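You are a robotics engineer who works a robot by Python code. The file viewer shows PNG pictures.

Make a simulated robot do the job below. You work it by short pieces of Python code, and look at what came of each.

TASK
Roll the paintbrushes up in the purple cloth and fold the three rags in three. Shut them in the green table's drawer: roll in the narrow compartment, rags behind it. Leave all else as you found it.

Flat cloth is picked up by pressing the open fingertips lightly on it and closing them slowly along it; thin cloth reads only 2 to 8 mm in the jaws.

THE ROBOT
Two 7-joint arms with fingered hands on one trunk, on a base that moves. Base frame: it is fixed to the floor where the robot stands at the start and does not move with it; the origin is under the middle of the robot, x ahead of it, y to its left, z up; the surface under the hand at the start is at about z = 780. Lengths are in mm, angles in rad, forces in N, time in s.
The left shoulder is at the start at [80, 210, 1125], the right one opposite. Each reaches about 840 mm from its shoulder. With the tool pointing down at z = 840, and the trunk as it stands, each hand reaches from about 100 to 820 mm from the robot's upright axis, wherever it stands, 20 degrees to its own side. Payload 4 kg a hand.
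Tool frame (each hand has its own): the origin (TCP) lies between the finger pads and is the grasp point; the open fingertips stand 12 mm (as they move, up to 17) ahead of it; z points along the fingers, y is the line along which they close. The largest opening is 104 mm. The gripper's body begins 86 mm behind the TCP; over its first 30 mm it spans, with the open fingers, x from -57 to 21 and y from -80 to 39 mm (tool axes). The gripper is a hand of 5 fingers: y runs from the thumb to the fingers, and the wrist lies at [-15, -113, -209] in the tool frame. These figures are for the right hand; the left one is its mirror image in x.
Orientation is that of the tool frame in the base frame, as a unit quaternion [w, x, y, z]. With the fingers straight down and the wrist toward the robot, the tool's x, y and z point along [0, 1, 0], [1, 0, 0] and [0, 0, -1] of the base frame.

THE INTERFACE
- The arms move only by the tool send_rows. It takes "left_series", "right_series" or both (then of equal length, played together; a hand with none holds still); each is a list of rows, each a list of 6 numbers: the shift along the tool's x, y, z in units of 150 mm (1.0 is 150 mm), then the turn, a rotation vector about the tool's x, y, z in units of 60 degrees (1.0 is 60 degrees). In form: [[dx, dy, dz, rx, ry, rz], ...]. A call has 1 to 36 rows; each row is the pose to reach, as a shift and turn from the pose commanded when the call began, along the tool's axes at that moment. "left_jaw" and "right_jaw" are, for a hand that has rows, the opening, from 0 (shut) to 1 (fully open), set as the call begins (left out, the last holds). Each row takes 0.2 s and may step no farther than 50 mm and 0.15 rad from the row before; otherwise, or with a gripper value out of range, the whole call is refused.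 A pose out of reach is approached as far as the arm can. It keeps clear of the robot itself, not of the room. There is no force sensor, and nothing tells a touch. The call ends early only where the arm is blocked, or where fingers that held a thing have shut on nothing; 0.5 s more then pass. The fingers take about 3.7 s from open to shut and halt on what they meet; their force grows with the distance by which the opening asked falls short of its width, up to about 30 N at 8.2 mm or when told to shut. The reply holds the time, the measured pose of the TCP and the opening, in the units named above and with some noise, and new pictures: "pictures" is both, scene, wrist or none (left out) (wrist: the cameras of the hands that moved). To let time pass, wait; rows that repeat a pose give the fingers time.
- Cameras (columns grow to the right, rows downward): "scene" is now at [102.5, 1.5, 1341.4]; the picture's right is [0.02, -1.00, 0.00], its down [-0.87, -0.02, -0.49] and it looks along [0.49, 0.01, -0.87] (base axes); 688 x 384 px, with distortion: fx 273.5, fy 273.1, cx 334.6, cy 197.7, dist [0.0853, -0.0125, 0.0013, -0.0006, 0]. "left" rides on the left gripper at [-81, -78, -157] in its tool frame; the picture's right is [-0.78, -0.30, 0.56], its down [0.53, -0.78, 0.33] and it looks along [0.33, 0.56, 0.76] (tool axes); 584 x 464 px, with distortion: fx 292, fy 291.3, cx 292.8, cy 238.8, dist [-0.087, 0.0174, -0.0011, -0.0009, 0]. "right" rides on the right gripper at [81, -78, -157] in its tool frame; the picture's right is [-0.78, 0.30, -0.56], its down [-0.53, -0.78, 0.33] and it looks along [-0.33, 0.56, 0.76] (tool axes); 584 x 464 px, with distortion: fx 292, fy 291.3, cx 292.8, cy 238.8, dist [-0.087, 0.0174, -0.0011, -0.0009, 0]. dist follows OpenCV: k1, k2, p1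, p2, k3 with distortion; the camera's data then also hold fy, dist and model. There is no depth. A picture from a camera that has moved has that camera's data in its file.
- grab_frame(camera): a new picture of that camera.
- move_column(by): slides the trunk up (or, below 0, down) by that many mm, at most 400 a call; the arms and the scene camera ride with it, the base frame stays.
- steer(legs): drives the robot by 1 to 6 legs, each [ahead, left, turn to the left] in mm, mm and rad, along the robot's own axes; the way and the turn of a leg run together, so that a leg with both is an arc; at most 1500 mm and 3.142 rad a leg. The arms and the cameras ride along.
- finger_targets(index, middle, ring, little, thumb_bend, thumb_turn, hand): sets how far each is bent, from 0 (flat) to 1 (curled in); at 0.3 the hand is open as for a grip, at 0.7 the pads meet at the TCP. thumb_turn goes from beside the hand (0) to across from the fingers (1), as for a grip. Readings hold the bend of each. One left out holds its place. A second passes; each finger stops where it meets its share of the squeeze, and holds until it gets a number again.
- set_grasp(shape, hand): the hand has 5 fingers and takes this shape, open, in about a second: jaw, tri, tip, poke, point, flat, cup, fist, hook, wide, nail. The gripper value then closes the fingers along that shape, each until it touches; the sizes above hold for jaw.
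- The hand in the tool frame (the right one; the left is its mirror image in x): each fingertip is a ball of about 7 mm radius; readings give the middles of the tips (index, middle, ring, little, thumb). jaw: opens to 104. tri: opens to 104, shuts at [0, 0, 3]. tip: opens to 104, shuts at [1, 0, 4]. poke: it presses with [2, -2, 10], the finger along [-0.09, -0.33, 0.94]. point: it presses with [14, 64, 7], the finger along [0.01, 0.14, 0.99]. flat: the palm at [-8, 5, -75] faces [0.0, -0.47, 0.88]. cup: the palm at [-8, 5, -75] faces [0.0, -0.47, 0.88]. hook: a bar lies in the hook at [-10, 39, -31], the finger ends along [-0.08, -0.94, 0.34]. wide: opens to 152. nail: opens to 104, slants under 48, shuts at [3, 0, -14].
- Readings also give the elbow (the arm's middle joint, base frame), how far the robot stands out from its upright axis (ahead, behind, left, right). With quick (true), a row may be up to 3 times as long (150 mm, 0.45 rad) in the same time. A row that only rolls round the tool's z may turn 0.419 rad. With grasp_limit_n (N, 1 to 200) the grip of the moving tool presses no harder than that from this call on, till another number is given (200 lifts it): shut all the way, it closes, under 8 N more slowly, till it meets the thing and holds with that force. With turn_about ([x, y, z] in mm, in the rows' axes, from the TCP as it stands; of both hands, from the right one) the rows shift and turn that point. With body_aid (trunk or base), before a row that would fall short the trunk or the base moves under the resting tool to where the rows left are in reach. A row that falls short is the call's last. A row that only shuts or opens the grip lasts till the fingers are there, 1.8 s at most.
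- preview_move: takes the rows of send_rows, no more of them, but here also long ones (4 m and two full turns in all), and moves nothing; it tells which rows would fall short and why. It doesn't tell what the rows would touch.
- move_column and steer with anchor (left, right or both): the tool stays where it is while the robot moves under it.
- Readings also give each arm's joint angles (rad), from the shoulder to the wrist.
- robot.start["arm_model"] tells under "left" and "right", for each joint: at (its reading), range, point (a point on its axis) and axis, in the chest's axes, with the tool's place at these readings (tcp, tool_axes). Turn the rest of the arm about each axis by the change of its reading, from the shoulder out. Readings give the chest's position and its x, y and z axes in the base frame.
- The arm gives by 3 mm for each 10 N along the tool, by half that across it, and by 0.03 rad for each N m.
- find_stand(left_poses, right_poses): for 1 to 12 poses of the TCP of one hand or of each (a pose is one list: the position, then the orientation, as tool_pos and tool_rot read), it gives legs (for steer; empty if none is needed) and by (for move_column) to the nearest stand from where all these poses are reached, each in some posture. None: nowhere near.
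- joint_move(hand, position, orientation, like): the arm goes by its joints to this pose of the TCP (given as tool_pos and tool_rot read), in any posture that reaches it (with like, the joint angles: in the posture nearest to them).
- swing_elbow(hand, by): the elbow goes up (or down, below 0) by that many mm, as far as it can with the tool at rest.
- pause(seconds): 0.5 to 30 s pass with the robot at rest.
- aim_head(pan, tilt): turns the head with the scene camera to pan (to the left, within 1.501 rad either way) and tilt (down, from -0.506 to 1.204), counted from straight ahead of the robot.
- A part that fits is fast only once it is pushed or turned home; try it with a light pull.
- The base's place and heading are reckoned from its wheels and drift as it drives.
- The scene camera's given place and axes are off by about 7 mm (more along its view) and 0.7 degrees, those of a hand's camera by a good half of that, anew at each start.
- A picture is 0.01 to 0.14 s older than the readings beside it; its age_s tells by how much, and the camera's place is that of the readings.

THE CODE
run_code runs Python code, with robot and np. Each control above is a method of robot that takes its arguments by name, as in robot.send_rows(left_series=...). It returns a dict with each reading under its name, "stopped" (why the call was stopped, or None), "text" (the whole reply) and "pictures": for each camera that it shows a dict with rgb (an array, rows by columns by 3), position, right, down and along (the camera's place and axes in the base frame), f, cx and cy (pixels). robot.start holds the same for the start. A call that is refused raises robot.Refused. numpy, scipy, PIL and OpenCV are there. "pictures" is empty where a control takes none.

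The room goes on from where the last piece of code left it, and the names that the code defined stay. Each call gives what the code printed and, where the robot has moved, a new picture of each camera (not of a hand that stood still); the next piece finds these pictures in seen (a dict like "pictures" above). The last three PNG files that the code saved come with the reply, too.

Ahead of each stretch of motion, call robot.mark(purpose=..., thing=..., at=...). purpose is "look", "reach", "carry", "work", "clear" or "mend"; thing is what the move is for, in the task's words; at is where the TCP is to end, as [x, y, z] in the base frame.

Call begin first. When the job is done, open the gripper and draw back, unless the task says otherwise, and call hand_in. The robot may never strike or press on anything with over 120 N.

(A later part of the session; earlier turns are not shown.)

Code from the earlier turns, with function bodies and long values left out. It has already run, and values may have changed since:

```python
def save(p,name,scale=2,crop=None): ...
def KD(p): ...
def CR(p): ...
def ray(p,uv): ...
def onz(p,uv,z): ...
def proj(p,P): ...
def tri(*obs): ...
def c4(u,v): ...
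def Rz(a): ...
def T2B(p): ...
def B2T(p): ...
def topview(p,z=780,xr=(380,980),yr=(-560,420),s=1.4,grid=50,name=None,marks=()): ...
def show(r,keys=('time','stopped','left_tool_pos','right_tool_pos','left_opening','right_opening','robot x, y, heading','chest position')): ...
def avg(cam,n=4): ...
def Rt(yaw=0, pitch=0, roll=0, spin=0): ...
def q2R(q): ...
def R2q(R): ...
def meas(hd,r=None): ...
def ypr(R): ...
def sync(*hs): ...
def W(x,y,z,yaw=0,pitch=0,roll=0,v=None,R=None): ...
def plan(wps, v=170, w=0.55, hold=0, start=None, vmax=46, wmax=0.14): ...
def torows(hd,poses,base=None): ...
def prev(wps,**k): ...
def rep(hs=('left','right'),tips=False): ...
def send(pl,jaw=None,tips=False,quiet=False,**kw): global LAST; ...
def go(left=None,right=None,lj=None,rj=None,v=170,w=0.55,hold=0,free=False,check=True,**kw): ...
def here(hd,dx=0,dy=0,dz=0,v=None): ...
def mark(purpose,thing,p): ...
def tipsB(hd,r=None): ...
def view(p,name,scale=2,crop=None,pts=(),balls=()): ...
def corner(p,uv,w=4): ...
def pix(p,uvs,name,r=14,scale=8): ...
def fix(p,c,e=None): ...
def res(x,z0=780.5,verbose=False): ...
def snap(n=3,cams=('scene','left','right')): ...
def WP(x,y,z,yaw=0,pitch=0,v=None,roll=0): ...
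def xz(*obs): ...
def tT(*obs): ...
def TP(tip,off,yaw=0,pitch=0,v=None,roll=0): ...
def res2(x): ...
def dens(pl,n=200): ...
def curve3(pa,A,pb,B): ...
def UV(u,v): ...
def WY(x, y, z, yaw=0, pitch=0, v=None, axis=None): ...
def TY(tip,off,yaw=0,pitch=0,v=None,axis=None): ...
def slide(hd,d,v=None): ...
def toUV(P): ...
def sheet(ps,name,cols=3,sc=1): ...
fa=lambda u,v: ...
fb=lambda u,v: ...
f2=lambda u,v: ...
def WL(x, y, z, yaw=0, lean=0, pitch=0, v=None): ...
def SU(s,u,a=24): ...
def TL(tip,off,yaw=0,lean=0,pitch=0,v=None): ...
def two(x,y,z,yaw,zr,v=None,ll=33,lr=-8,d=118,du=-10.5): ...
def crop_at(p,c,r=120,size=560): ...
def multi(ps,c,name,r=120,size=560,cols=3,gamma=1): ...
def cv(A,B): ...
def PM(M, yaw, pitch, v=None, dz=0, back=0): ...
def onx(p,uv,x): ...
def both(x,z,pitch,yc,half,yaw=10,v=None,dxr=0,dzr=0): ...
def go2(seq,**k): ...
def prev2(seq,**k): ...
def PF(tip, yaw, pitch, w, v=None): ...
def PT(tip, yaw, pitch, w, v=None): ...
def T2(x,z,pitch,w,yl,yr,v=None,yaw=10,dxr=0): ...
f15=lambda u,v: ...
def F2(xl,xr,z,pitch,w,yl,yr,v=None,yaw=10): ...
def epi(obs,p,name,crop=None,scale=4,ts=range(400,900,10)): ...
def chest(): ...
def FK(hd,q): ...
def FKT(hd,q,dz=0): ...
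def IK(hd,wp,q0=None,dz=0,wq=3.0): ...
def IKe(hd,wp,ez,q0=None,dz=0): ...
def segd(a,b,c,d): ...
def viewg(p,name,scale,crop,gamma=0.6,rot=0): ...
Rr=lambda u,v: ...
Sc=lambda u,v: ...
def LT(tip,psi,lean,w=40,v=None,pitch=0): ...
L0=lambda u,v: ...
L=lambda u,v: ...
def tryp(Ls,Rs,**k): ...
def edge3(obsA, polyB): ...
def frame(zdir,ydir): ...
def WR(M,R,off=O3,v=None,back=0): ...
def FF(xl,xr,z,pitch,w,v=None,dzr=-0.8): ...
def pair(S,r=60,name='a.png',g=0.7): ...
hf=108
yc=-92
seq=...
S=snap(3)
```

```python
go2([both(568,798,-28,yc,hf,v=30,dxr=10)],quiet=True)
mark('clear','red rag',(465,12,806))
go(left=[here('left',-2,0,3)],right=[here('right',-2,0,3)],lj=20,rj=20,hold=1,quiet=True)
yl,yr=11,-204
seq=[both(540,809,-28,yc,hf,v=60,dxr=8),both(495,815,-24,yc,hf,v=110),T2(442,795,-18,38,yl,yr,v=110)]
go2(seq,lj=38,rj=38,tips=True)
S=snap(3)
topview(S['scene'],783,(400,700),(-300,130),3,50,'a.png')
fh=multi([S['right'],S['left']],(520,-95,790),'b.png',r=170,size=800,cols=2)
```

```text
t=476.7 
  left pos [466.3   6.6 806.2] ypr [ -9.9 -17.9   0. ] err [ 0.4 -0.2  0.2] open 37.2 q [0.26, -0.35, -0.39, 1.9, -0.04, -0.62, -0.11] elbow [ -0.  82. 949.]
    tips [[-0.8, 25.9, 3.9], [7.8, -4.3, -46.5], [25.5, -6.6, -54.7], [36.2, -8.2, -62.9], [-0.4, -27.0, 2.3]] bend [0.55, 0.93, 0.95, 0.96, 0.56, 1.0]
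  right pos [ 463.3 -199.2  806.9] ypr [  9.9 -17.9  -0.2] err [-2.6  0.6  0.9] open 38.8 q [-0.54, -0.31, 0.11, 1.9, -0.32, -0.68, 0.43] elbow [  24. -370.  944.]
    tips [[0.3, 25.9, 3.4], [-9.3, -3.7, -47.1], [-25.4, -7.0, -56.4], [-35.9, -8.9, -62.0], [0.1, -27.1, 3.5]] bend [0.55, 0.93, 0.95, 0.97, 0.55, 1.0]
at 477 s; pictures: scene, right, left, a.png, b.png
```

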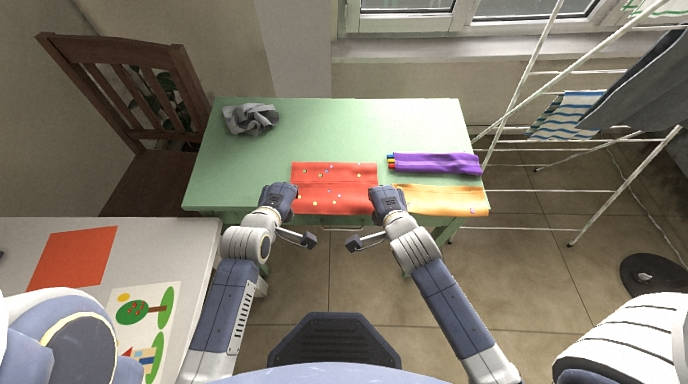

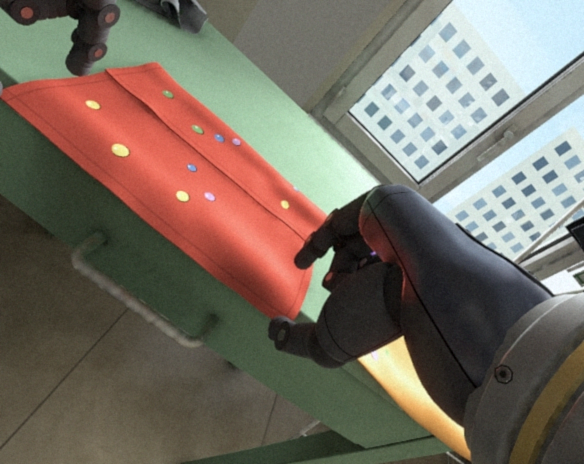

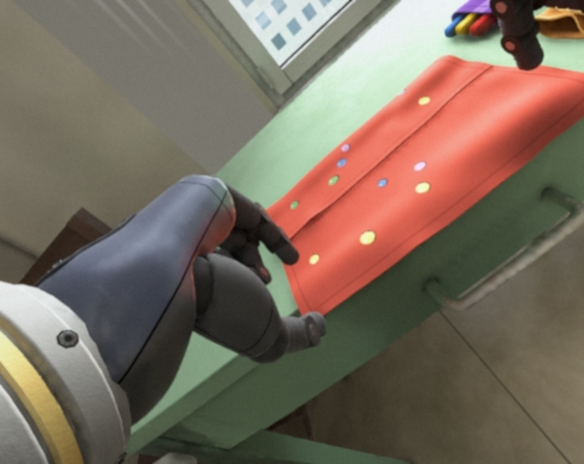

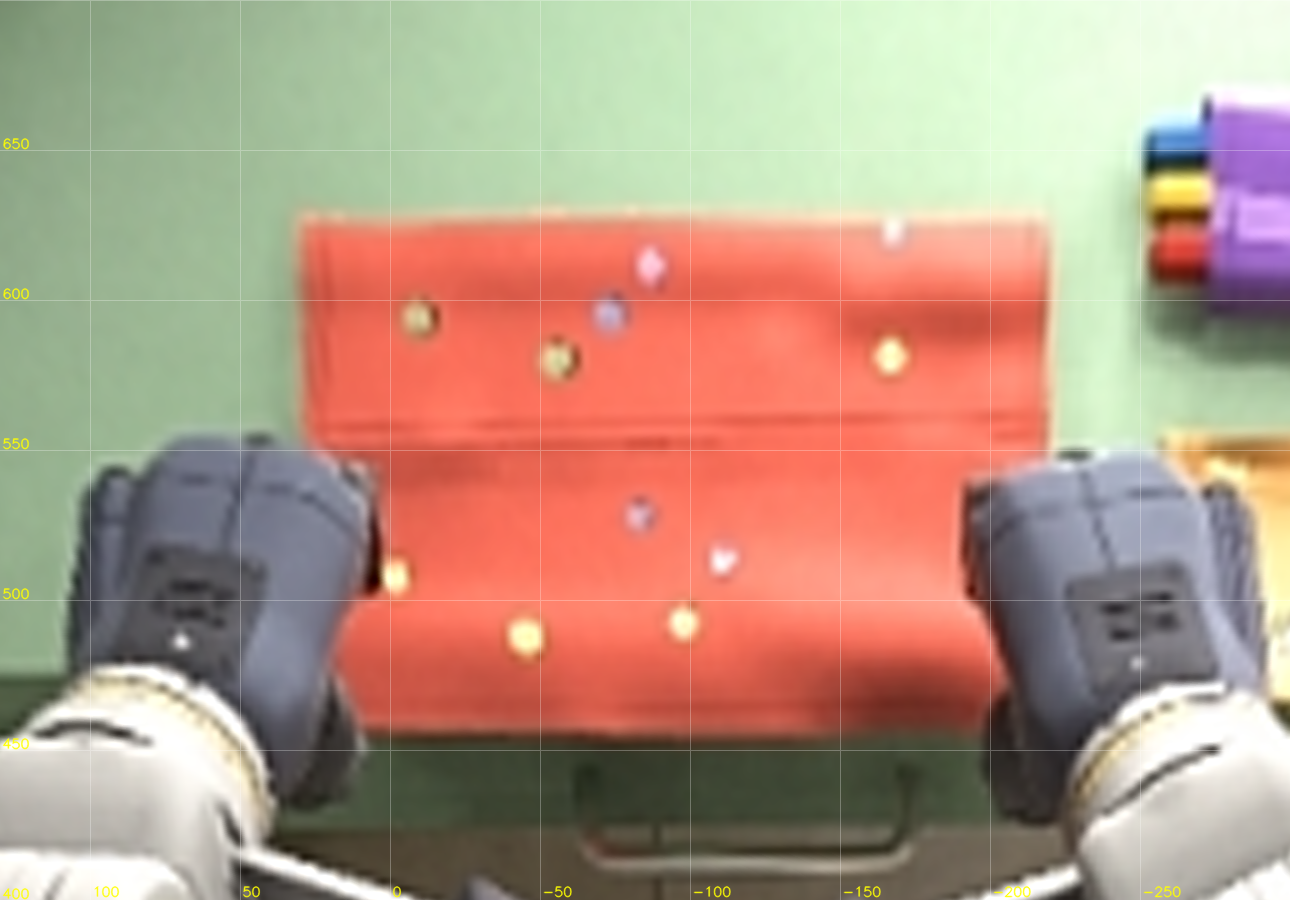

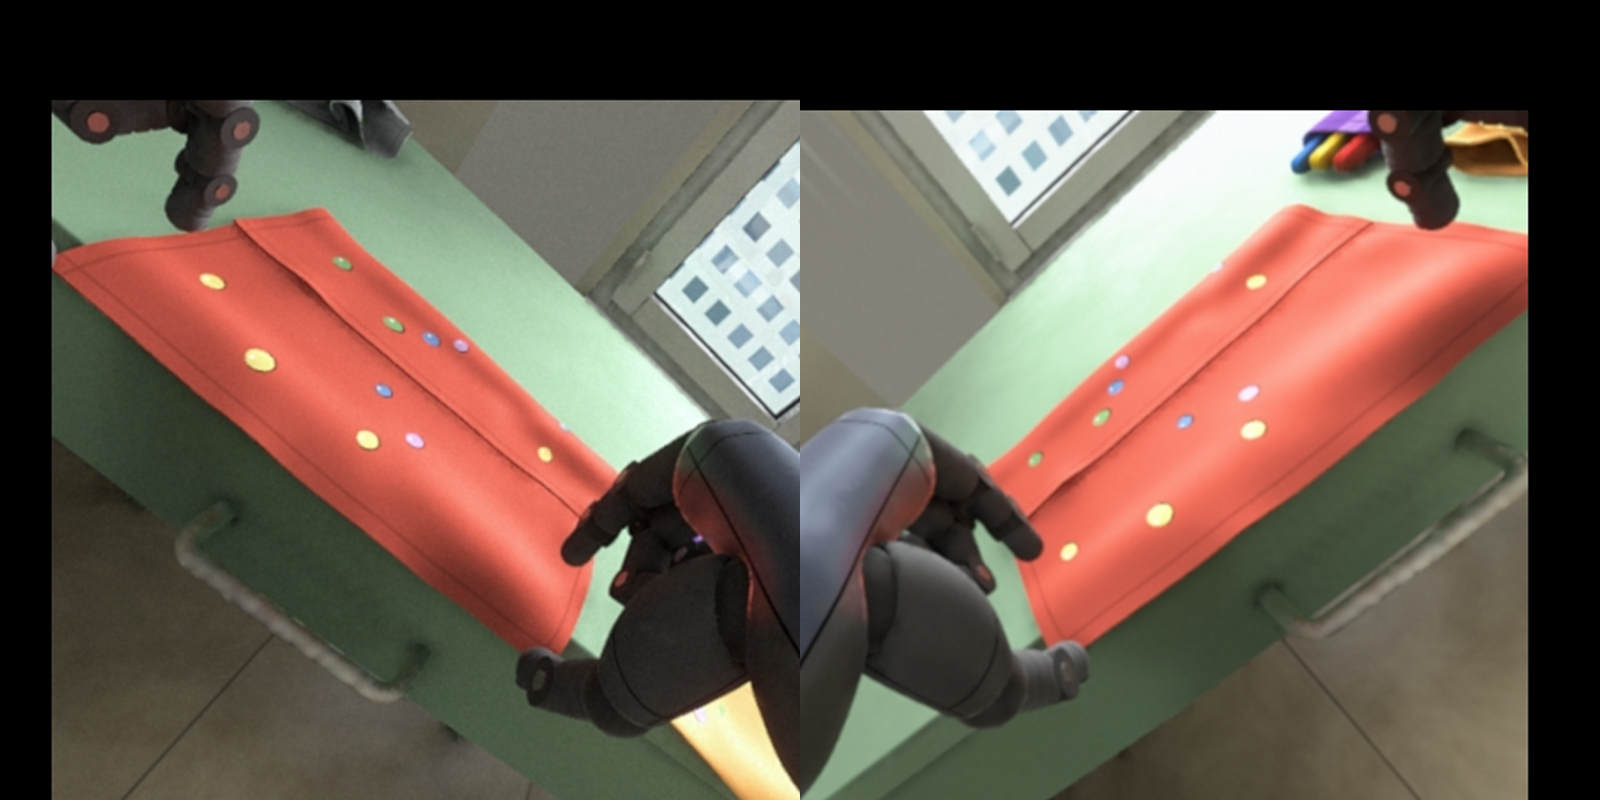

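```python
yl,yr=12,-204
seq=[T2(439,776,-22,38,yl,yr,v=70),T2(446,757,-38,38,yl,yr,v=60),T2(463,761,-40,38,yl,yr,v=50,dxr=2),T2(466.5,777,-40,38,yl,yr,v=35,dxr=2)]
mark('reach','red rag hem',seq[-1][0]['p'])
go2(seq,quiet=True)
S=snap(1); pair(S,60,'b.png')
go2([T2(466.5,782,-40,0,yl,yr,v=15,dxr=2)],lj=0,rj=0,hold=6,tips=True,grasp_limit_n=15)
S=snap(2); pair(S,40)
```

```text
t=482.4 
  left pos [470.   10.8 789.3] ypr [-10.2 -40.2   0.2] err [-0.3 -0.6  0.2] open 0.0 q [-0.1, -0.45, -0.1, 1.66, 0.18, 0.14, -0.22] elbow [-29. 122. 963.]
    tips [[-1.9, 4.2, 4.2], [9.3, -5.0, -47.2], [25.5, -6.6, -54.7], [36.2, -8.2, -62.9], [-0.1, -9.5, 4.2]] bend [0.68, 0.93, 0.95, 0.96, 0.7, 1.0]
  right pos [ 469.9 -202.3  790.3] ypr [  9.8 -39.9  -0.3] err [-2.4  1.   1.2] open 0.0 q [0.34, -0.49, -0.38, 1.66, -0.78, 0.17, 0.56] elbow [ -32. -270.  969.]
    tips [[3.1, 3.2, 4.7], [-9.5, -4.4, -53.5], [-24.9, -6.9, -60.5], [-35.9, -8.1, -65.9], [-1.0, -6.8, 4.5]] bend [0.7, 0.97, 0.99, 0.99, 0.7, 1.0]
at 482 s; pictures: scene, right, left, b.png, a.png
```

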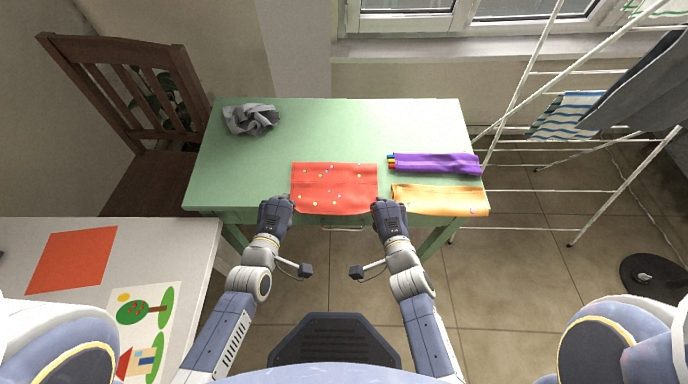

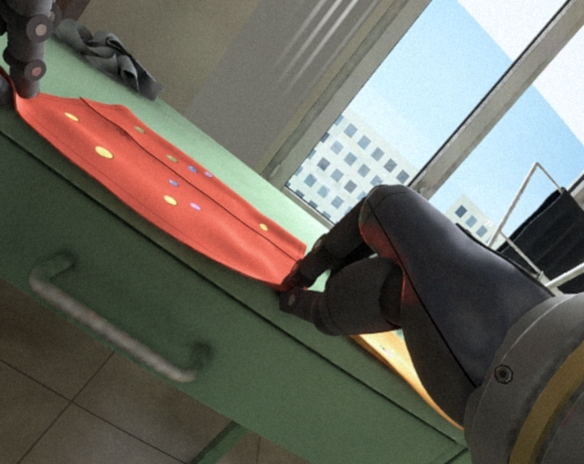

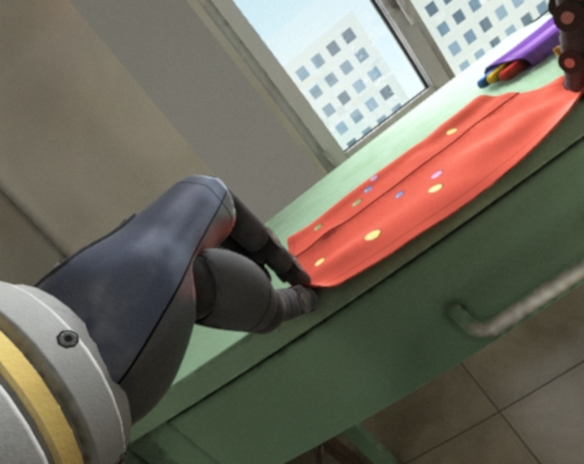

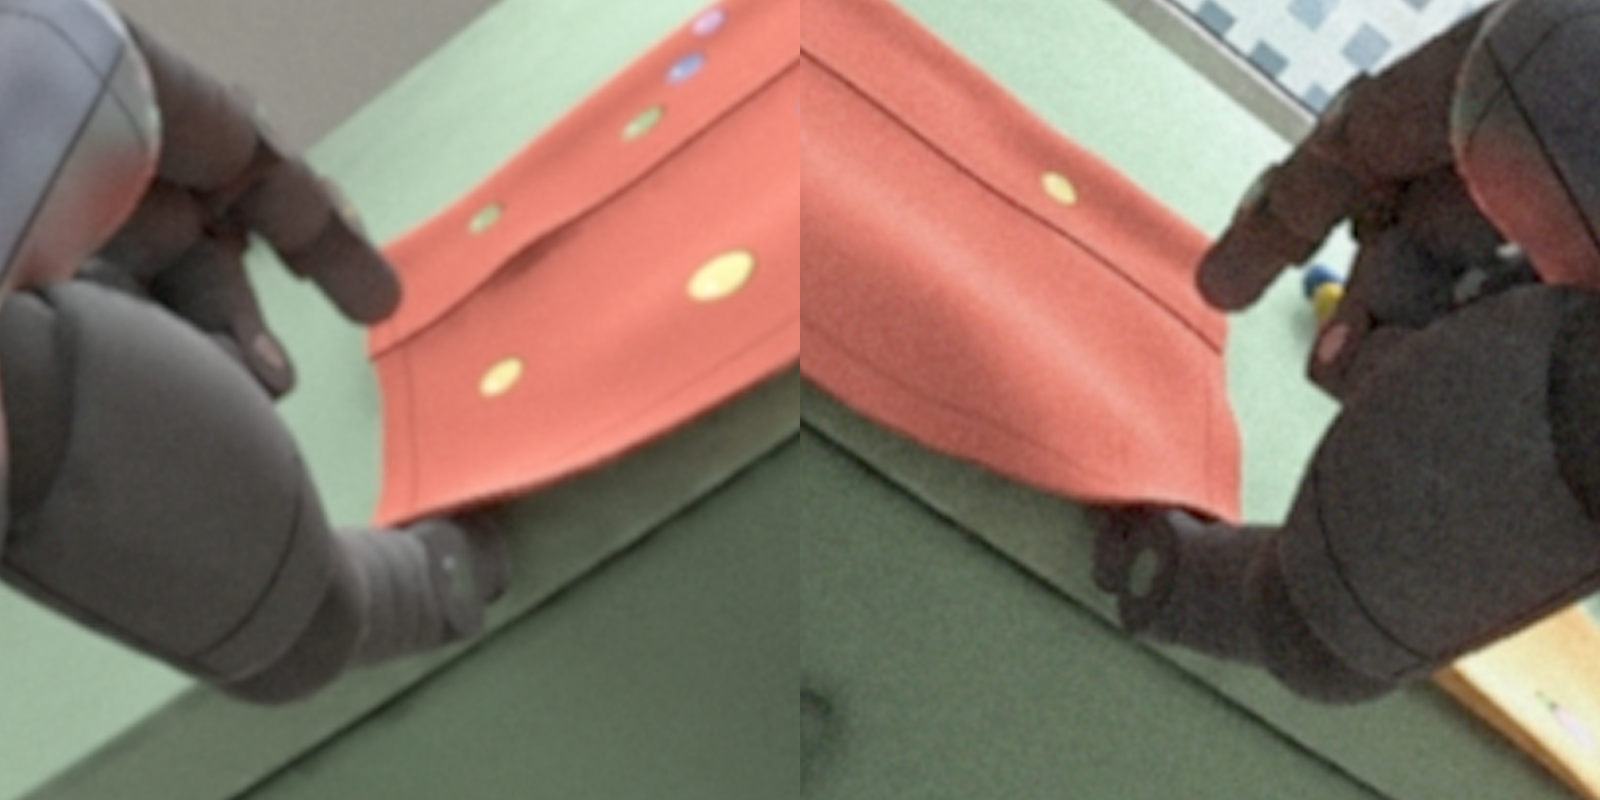

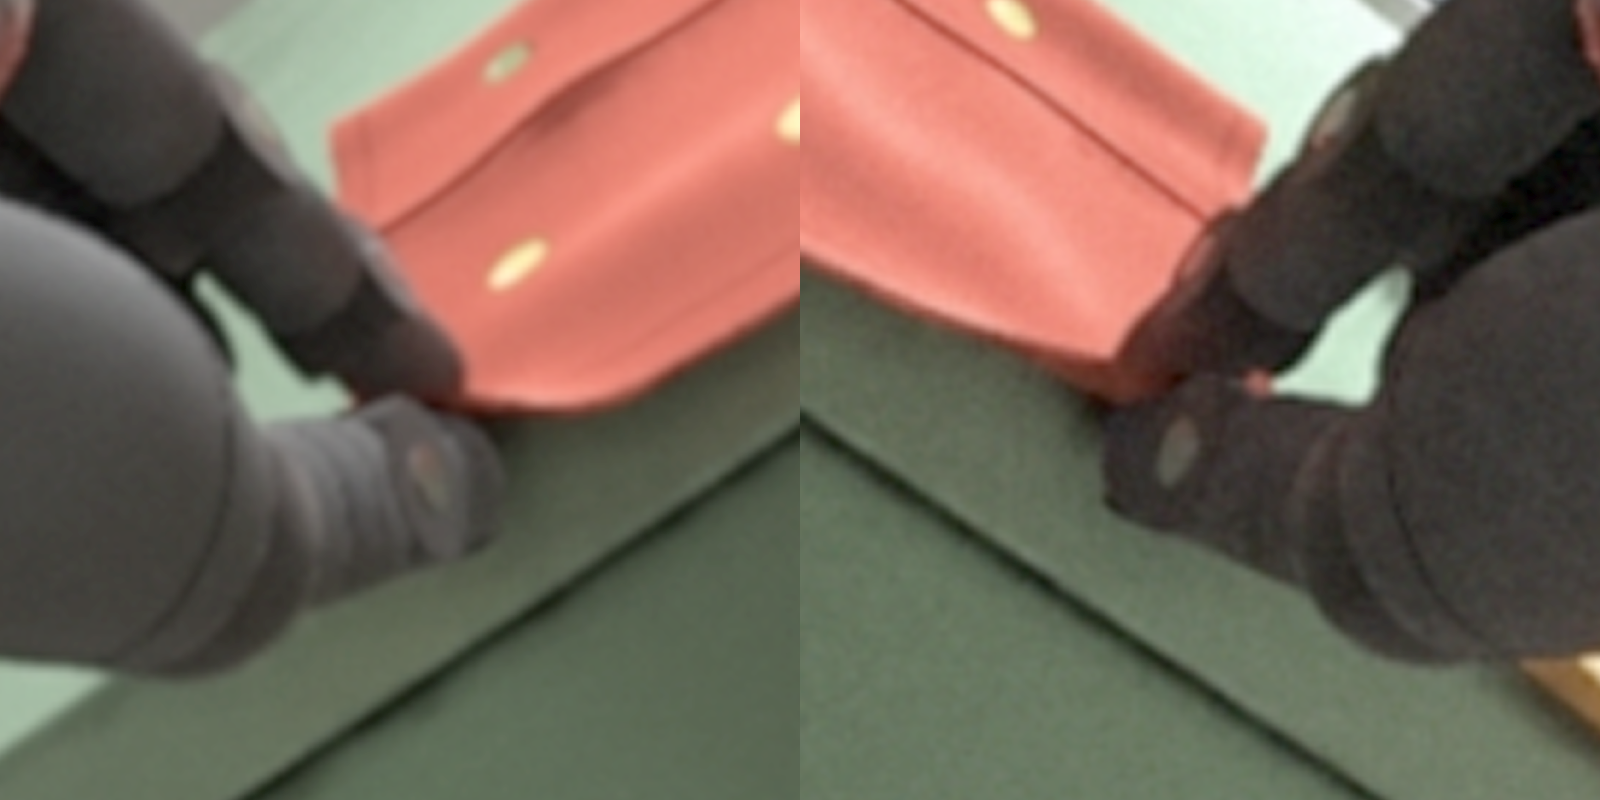

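```python
yc=-95; hf=108
seq=[both(481,812,-33,yc,107.5,v=60,dxr=2),both(506,837,-22,yc,hf,v=70,dxr=2),both(541,847,-8,yc,hf,v=70,dxr=2),both(575,837,6,yc,hf,v=60,dxr=2),both(597,820,15,yc,hf,v=50,dxr=2),both(606,806,20,yc,hf,v=35,dxr=2)]
prev2(seq)
mark('work','red rag',seq[-1][0]['p'])
go2(seq,tips=True)
S=snap(3)
topview(S['scene'],790,(400,700),(-300,130),3,50,'a.png')
fh=multi([S['right'],S['left']],(580,-95,790),'b.png',r=170,size=800,cols=2)
```

```text
['every row is in reach', 'left fingertips at the last pose, as now bent (base frame): [[580.0, 188.0, 804.0], [588.0, 200.0, 855.0], [586.0, 216.0, 864.0], [586.0, 227.0, 870.0], [567.0, 188.0, 809.0]]']
t=486.1 
  left pos [607.3  11.8 809.4] ypr [-9.7 19.9  0.1] err [ 0.1 -1.   0.1] open 0.0 q [0.08, 0.69, -0.44, 1.09, 0.23, -1.43, 0.14] elbow [294. 127. 981.]
    tips [[-2.1, 3.0, 3.7], [7.9, -1.5, -57.6], [25.0, -4.4, -64.8], [36.7, -5.3, -69.6], [3.1, -4.3, 3.3]] bend [0.7, 1.0, 1.0, 1.0, 0.7, 1.0]
  right pos [ 607.1 -202.1  810.4] ypr [ 9.9 19.9  0.2] err [-2.1  0.7  1.1] open 0.0 q [-0.33, 0.68, 0.24, 1.08, -0.14, -1.44, -0.06] elbow [ 281. -254.  978.]
    tips [[1.6, 4.3, 4.6], [-9.6, -1.6, -59.6], [-25.1, -4.3, -65.2], [-37.1, -5.3, -69.9], [-0.6, -4.6, 3.3]] bend [0.69, 1.0, 1.0, 1.0, 0.7, 1.0]
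at 486 s; pictures: scene, right, left, a.png, b.png
```

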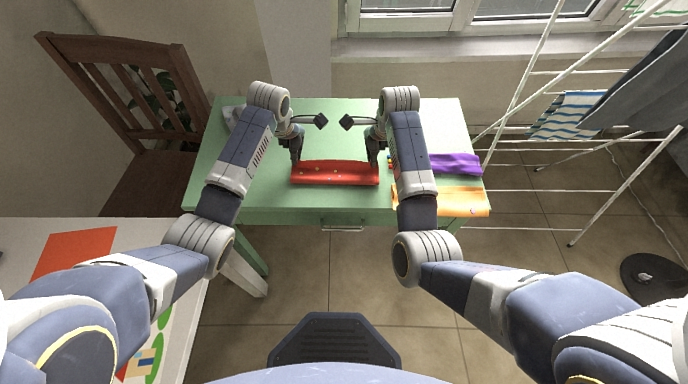

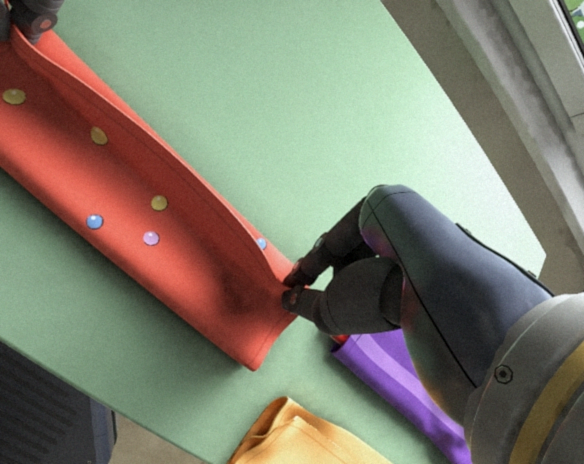

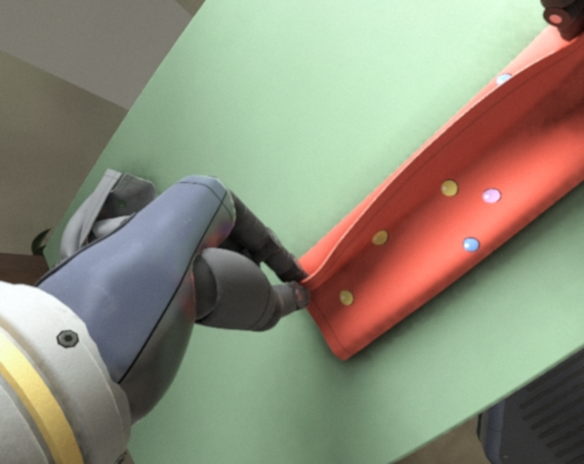

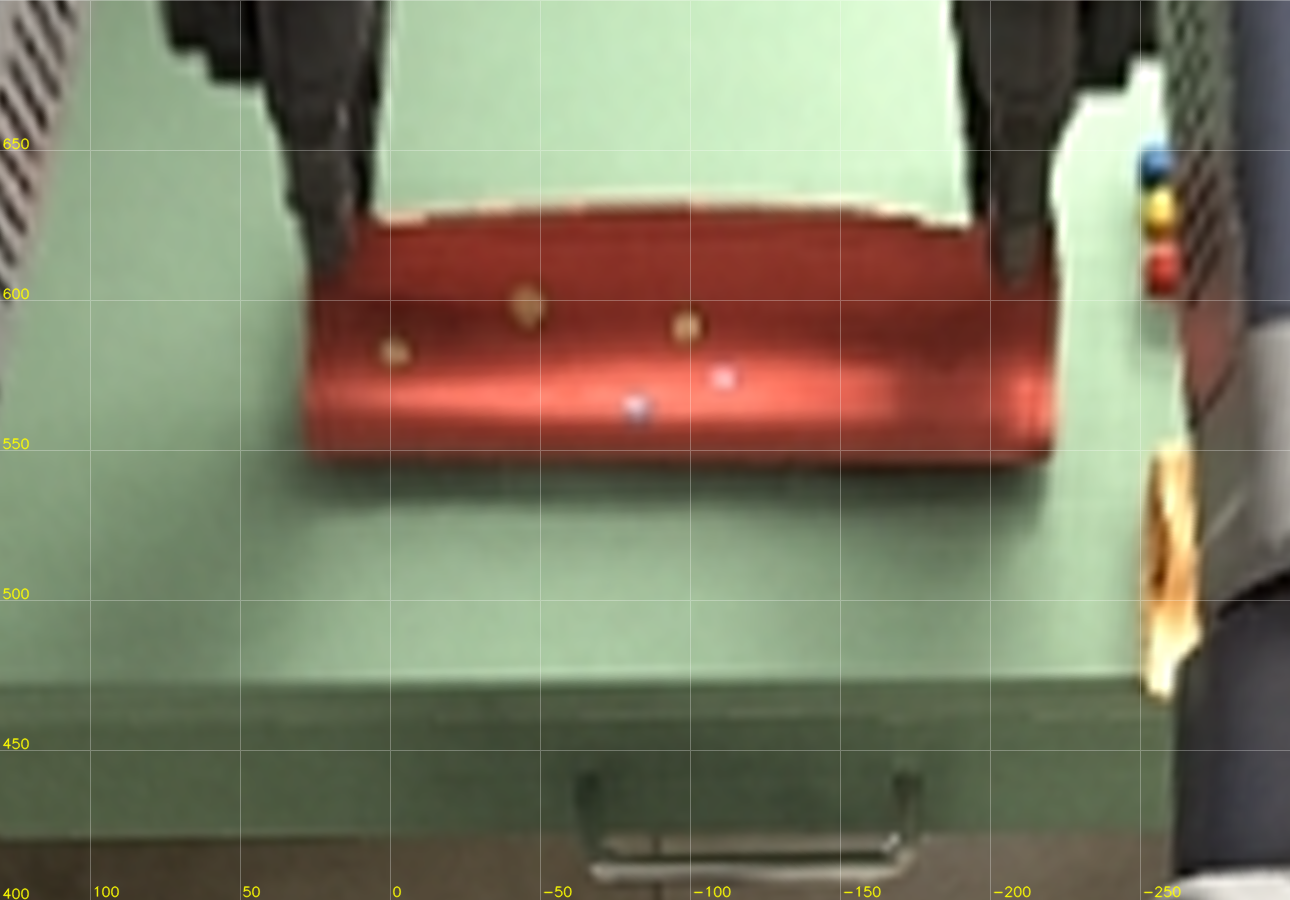

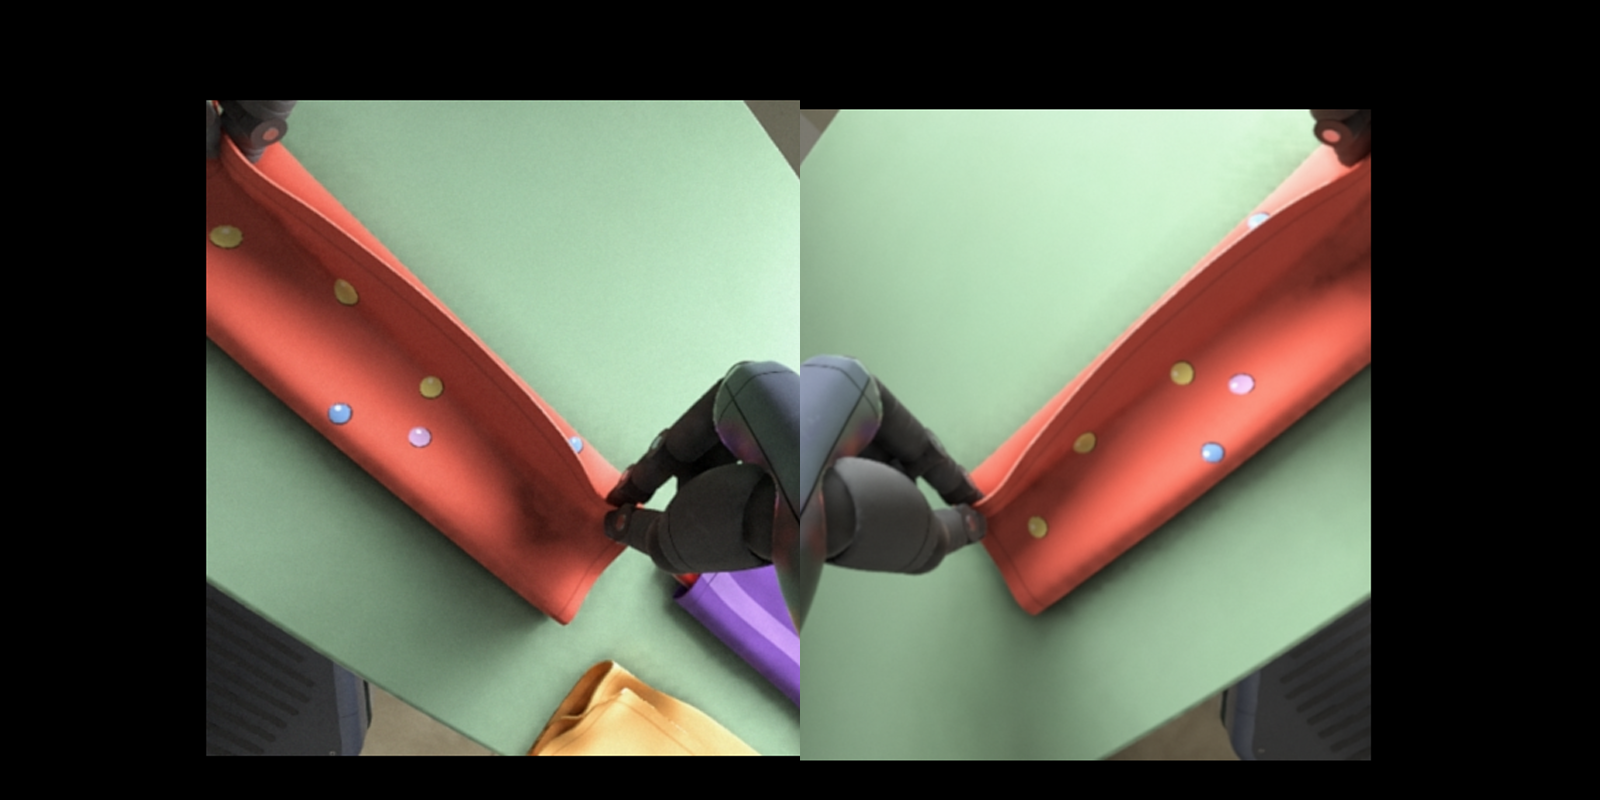

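```python
mark('clear','red rag',(632,13,825))
go(left=[here('left',2,0,1)],right=[here('right',2,0,1)],lj=18,rj=18,hold=1,quiet=True)
seq=[both(626,814,20,yc,hf,v=40,dxr=2),both(634,830,18,yc,hf,v=60,dxr=2)]
go2(seq,tips=True)
S=snap(3)
topview(S['scene'],790,(400,700),(-300,130),3,50,'a.png')
fh=multi([S['right'],S['left']],(580,-95,790),'b.png',r=170,size=800,cols=2)
```

```text
t=488.5 
  left pos [635.9  12.3 833.8] ypr [-9.9 17.9  0.1] err [ 0.8 -0.5  0.5] open 21.3 q [0.06, 0.78, -0.42, 1.03, 0.25, -1.42, 0.12] elbow [314. 126. 997.]
    tips [[-0.6, 16.5, 3.6], [8.9, -3.2, -46.6], [24.3, -6.7, -55.6], [35.8, -8.2, -61.3], [0.2, -17.5, 2.9]] bend [0.62, 0.93, 0.95, 0.96, 0.62, 1.0]
  right pos [ 635.3 -203.1  834. ] ypr [ 9.8 17.9 -0.2] err [-1.8 -0.3  0.7] open 18.6 q [-0.31, 0.76, 0.23, 1.01, -0.15, -1.42, -0.07] elbow [ 301. -252.  994.]
    tips [[0.4, 16.1, 3.9], [-7.4, -4.2, -47.5], [-24.5, -7.5, -55.0], [-37.4, -8.3, -62.9], [-0.5, -16.5, 3.8]] bend [0.62, 0.93, 0.95, 0.96, 0.62, 1.0]
at 488 s; pictures: scene, right, left, a.png, b.png
```

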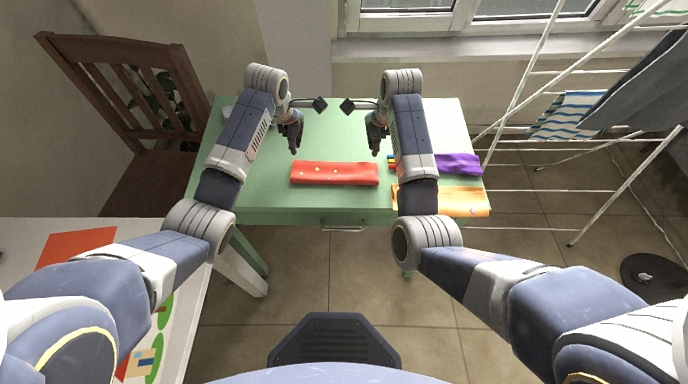

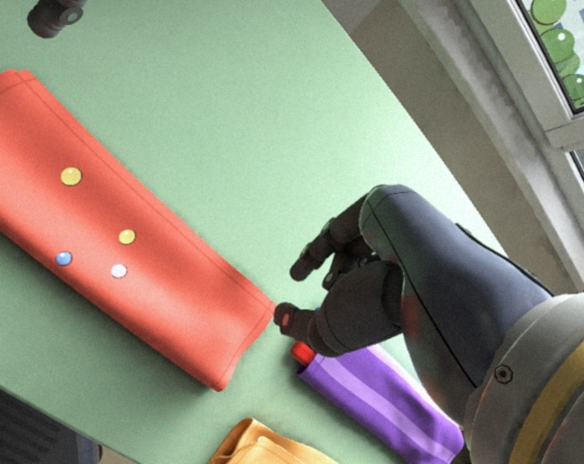

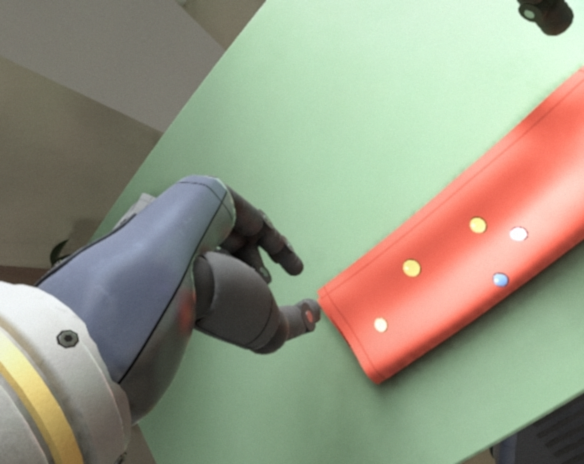

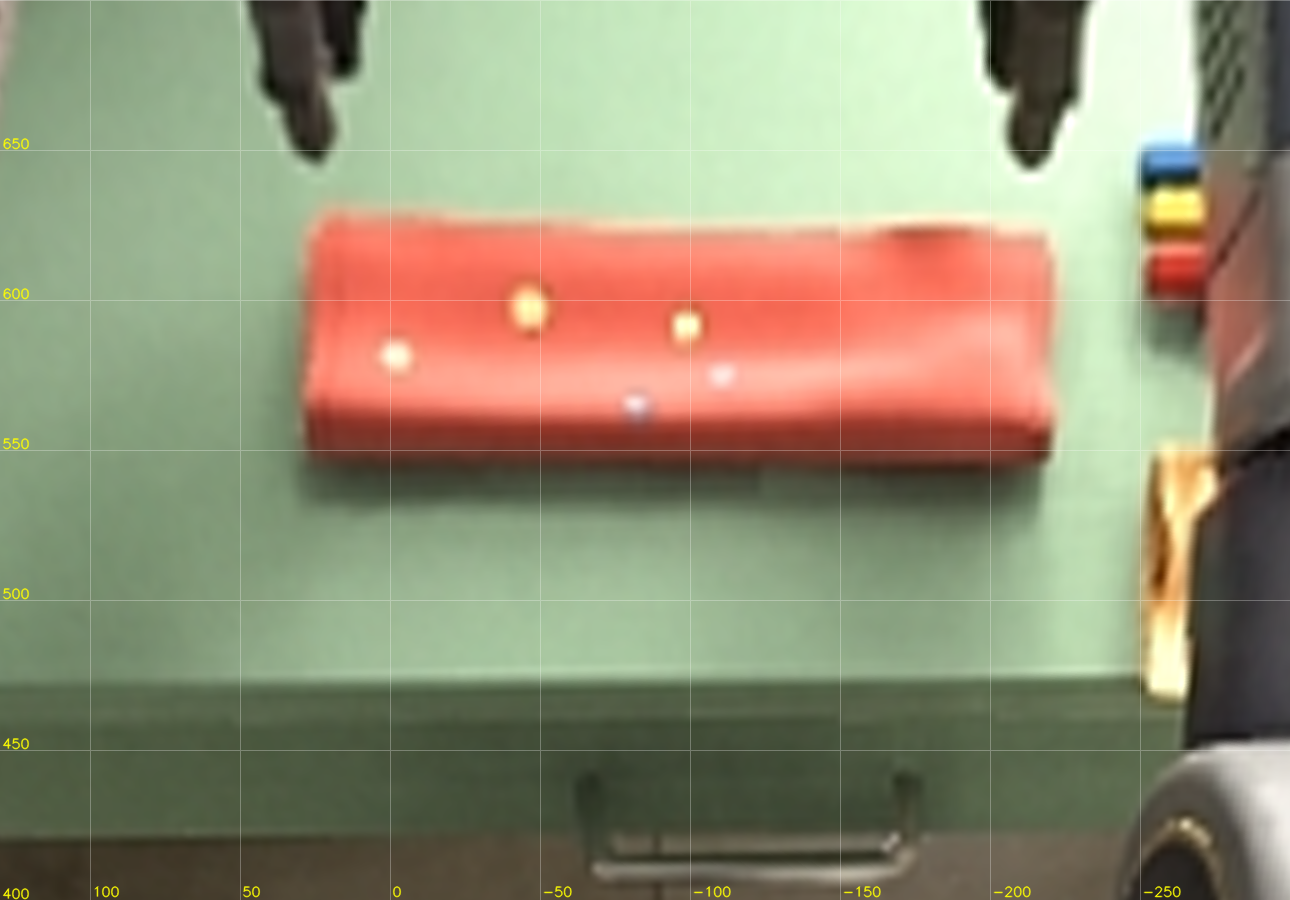

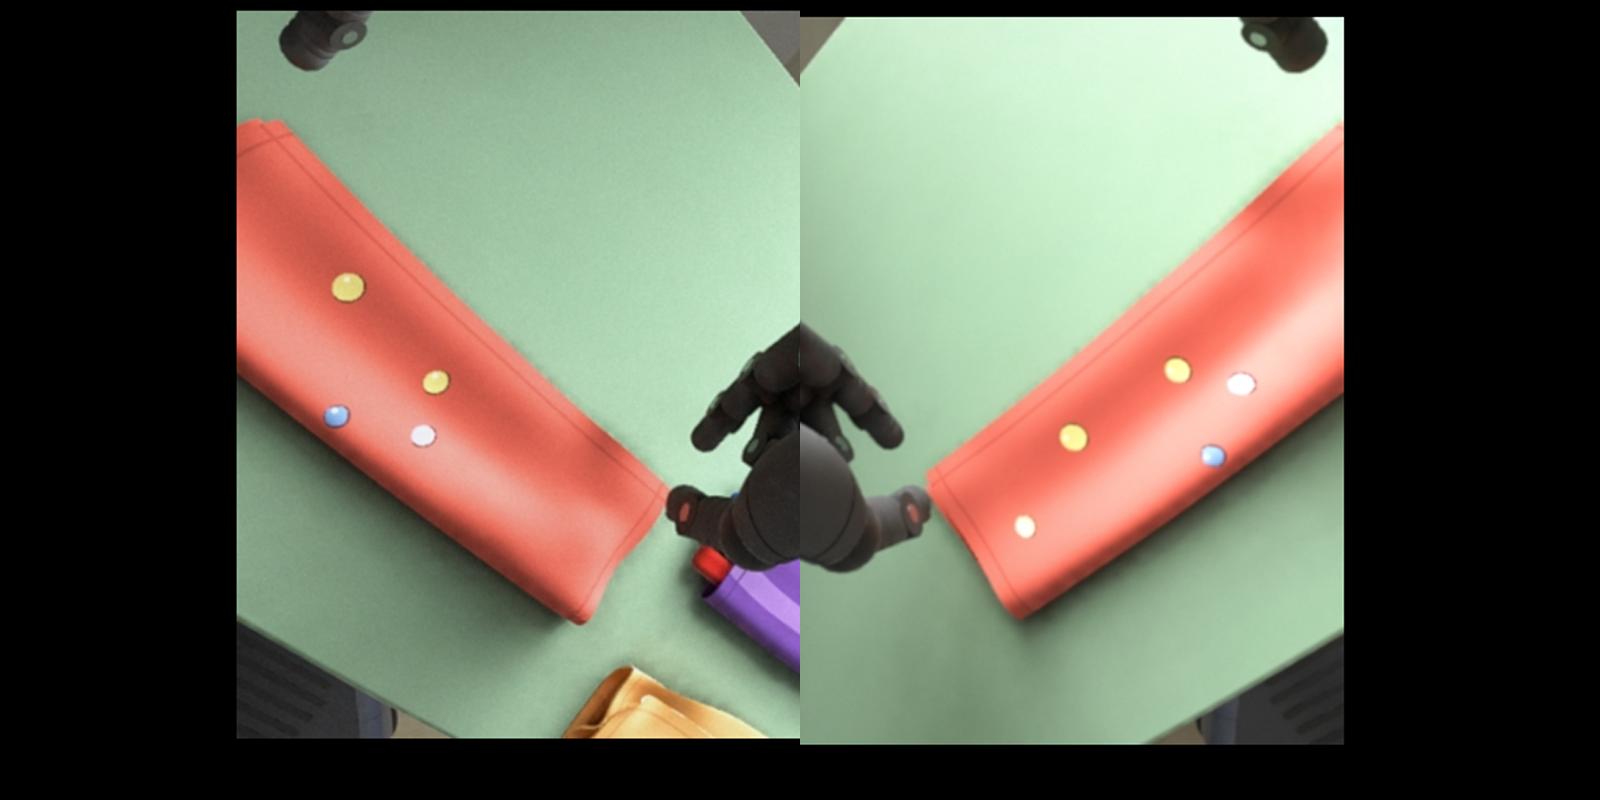

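```python
Ls=[PF((600,2,815),-10,8,14,v=70),PF((598,2,798),-10,4,14,v=40),PF((598,2,788.8),-10,3,14,v=15),PF((598,30,788.8),-10,3,14,v=50),PF((598,235,788.8),-10,3,14,v=110),PF((598,262,788.8),-10,3,14,v=50)]
Rs=[WL(630,-225,850,12,-8,12),WL(625,-240,870,14,-15,5),WL(620,-250,885,15,-22,0),WL(615,-255,900,16,-30,0),WL(600,-255,935,20,-60,0),WL(598,-255,940,20,-65,0)]
print(prev({'left':Ls,'right':Rs})['text'][:100])
mark('carry','red rag',Ls[-1]['p'])
go(left=Ls,right=Rs,lj=14,rj=28,tips=True)
S=snap(3)
topview(S['scene'],788,(450,920),(-100,330),2.5,50,'a.png');
```

```text
every row is in reach
left fingertips at the last pose, as now bent (base frame): [[497.0, 424.0, 78
time: 493.0
left_tool_pos: [490.3, 395.0, 793.7]
left_tool_rot: [-0.016, 0.662, 0.749, -0.019]
left_opening: 13.7
left_shape: tip
left_bend: [0.64, 0.93, 0.96, 0.97, 0.65, 1.0]
left_fingertips: [[-0.9, 14.3, 3.7], [7.6, -4.1, -48.4], [24.8, -6.5, -55.7], [35.9, -8.0, -63.0], [-0.3, -13.3, 3.3]]
left_joint angles: [0.613, 0.438, -0.286, 1.302, 0.421, -1.201, -0.545]
left_elbow: [145.0, 225.0, 945.0]
right_tool_pos: [646.6, -67.9, 935.8]
right_tool_rot: [-0.44, 0.39, 0.777, 0.222]
right_opening: 27.4
right_shape: tip
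right_bend: [0.59, 0.93, 0.95, 0.96, 0.59, 1.0]
right_fingertips: [[0.2, 21.1, 4.6], [-7.4, -4.2, -47.5], [-24.5, -7.5, -55.0], [-37.4, -8.3, -62.9], [0.1, -23.0, 3.6]]
right_joint angles: [0.0, 0.719, 0.663, 1.056, 0.74, -1.773, -0.351]
right_elbow: [380.0, -200.0, 989.0]
left joints allow a turn about the tool's z of: [1.396, -2.618]
right joints allow a turn about the tool's z of: [1.396, -0.873]
trunk travel left (down, up): [-600.0, 240.0]
robot x, y, heading: [67.7, -89.8, 0.297]
stands out: [630.0, 270.0, 420.0, 420.0]
chest position: [70.9, -87.9, 1224.6]
chest axes: [[0.956, 0.2935, -0.0028], [-0.2935, 0.956, -0.0005], [0.0025, 0.0013, 1.0]]
head pan, tilt: [0.019, 1.058]
stopped in row 22 (left hand): the held thing left the tool; the commanded pose is now the measured one
t=493.0 STOPPED: stopped in row 22 (left hand): the held thing left the tool; the commanded pose is now the measured one
  left pos [584.4 234.4 793.7] ypr [-9.9  2.8 -0.1] err [  0.4 -30.1   0.1] open 13.7 q [0.61, 0.44, -0.29, 1.3, 0.42, -1.2, -0.55] elbow [204. 173. 945.]
    tips [[-0.9, 14.3, 3.7], [7.6, -4.1, -48.4], [24.8, -6.5, -55.7], [35.9, -8.0, -63.0], [-0.3, -13.3, 3.3]] bend [0.64, 0.93, 0.96, 0.97, 0.65, 1.0]
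  right pos [ 598.5 -254.   935.8] ypr [19.6 -0.1 59.1] err [ 0.5  1.  -4.2] open 27.4 q [0.0, 0.72, 0.66, 1.06, 0.74, -1.77, -0.35] elbow [ 305. -302.  989.]
    tips [[0.2, 21.1, 4.6], [-7.4, -4.2, -47.5], [-24.5, -7.5, -55.0], [-37.4, -8.3, -62.9], [0.1, -23.0, 3.6]] bend [0.59, 0.93, 0.95, 0.96, 0.59, 1.0]
Traceback (most recent call last):
  File "code190", line 6, in <module>
    go(left=Ls,right=Rs,lj=14,rj=28,tips=True)
    ~~^^^^^^^^^^^^^^^^^^^^^^^^^^^^^^^^^^^^^^^^
  File "code8", line 68, in go
    r=send(plan(wps,v=v,w=w,hold=hold),dict(left=lj,right=rj),**kw)
  File "code8", line 63, in send
    print(r['text']); rep(list(pl),True); sync(*pl); raise RuntimeError('stopped: '+str(r['stopped']))
                                                     ^^^^^^^^^^^^^^^^^^^^^^^^^^^^^^^^^^^^^^^^^^^^^^^^^
RuntimeError: stopped: stopped in row 22 (left hand): the held thing left the tool; the commanded pose is now the measured one
at 493 s; pictures: scene, right, left
```

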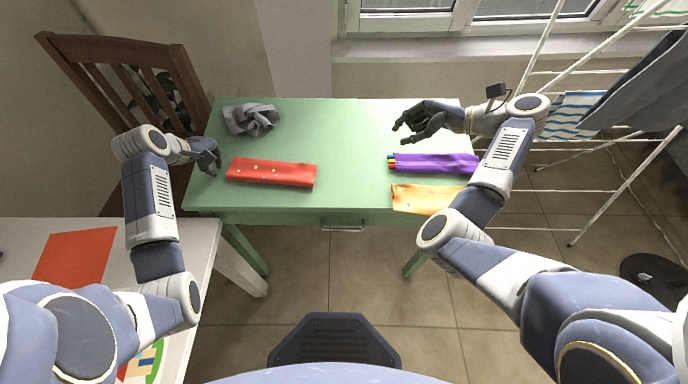

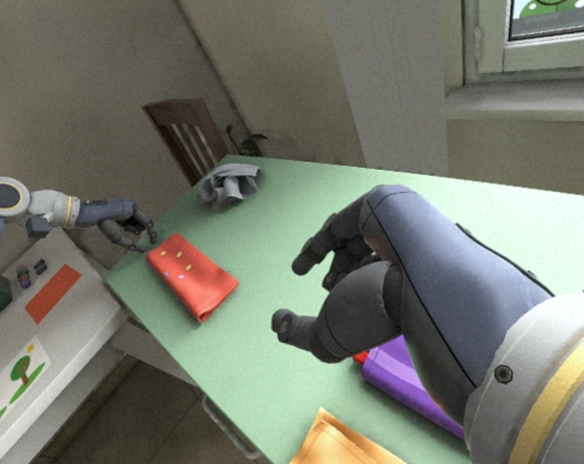

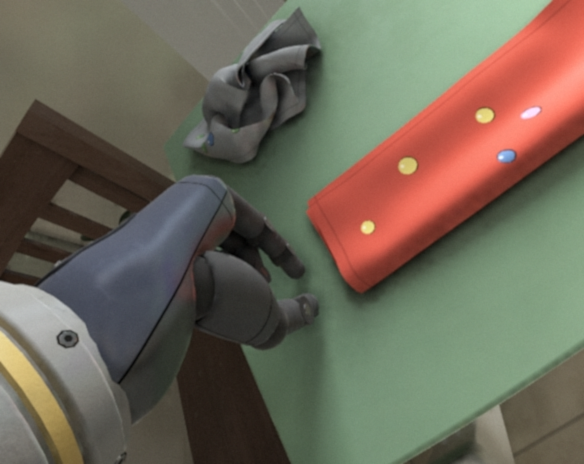

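```python
S=snap(3)
topview(S['scene'],788,(450,920),(-100,330),2.5,50,'a.png')
fg=multi([S['scene'],S['left'],S['right']],(805,185,800),'b.png',r=110,size=620,cols=3,gamma=0.8)
```

```text
at 493 s; pictures: a.png, b.png
```

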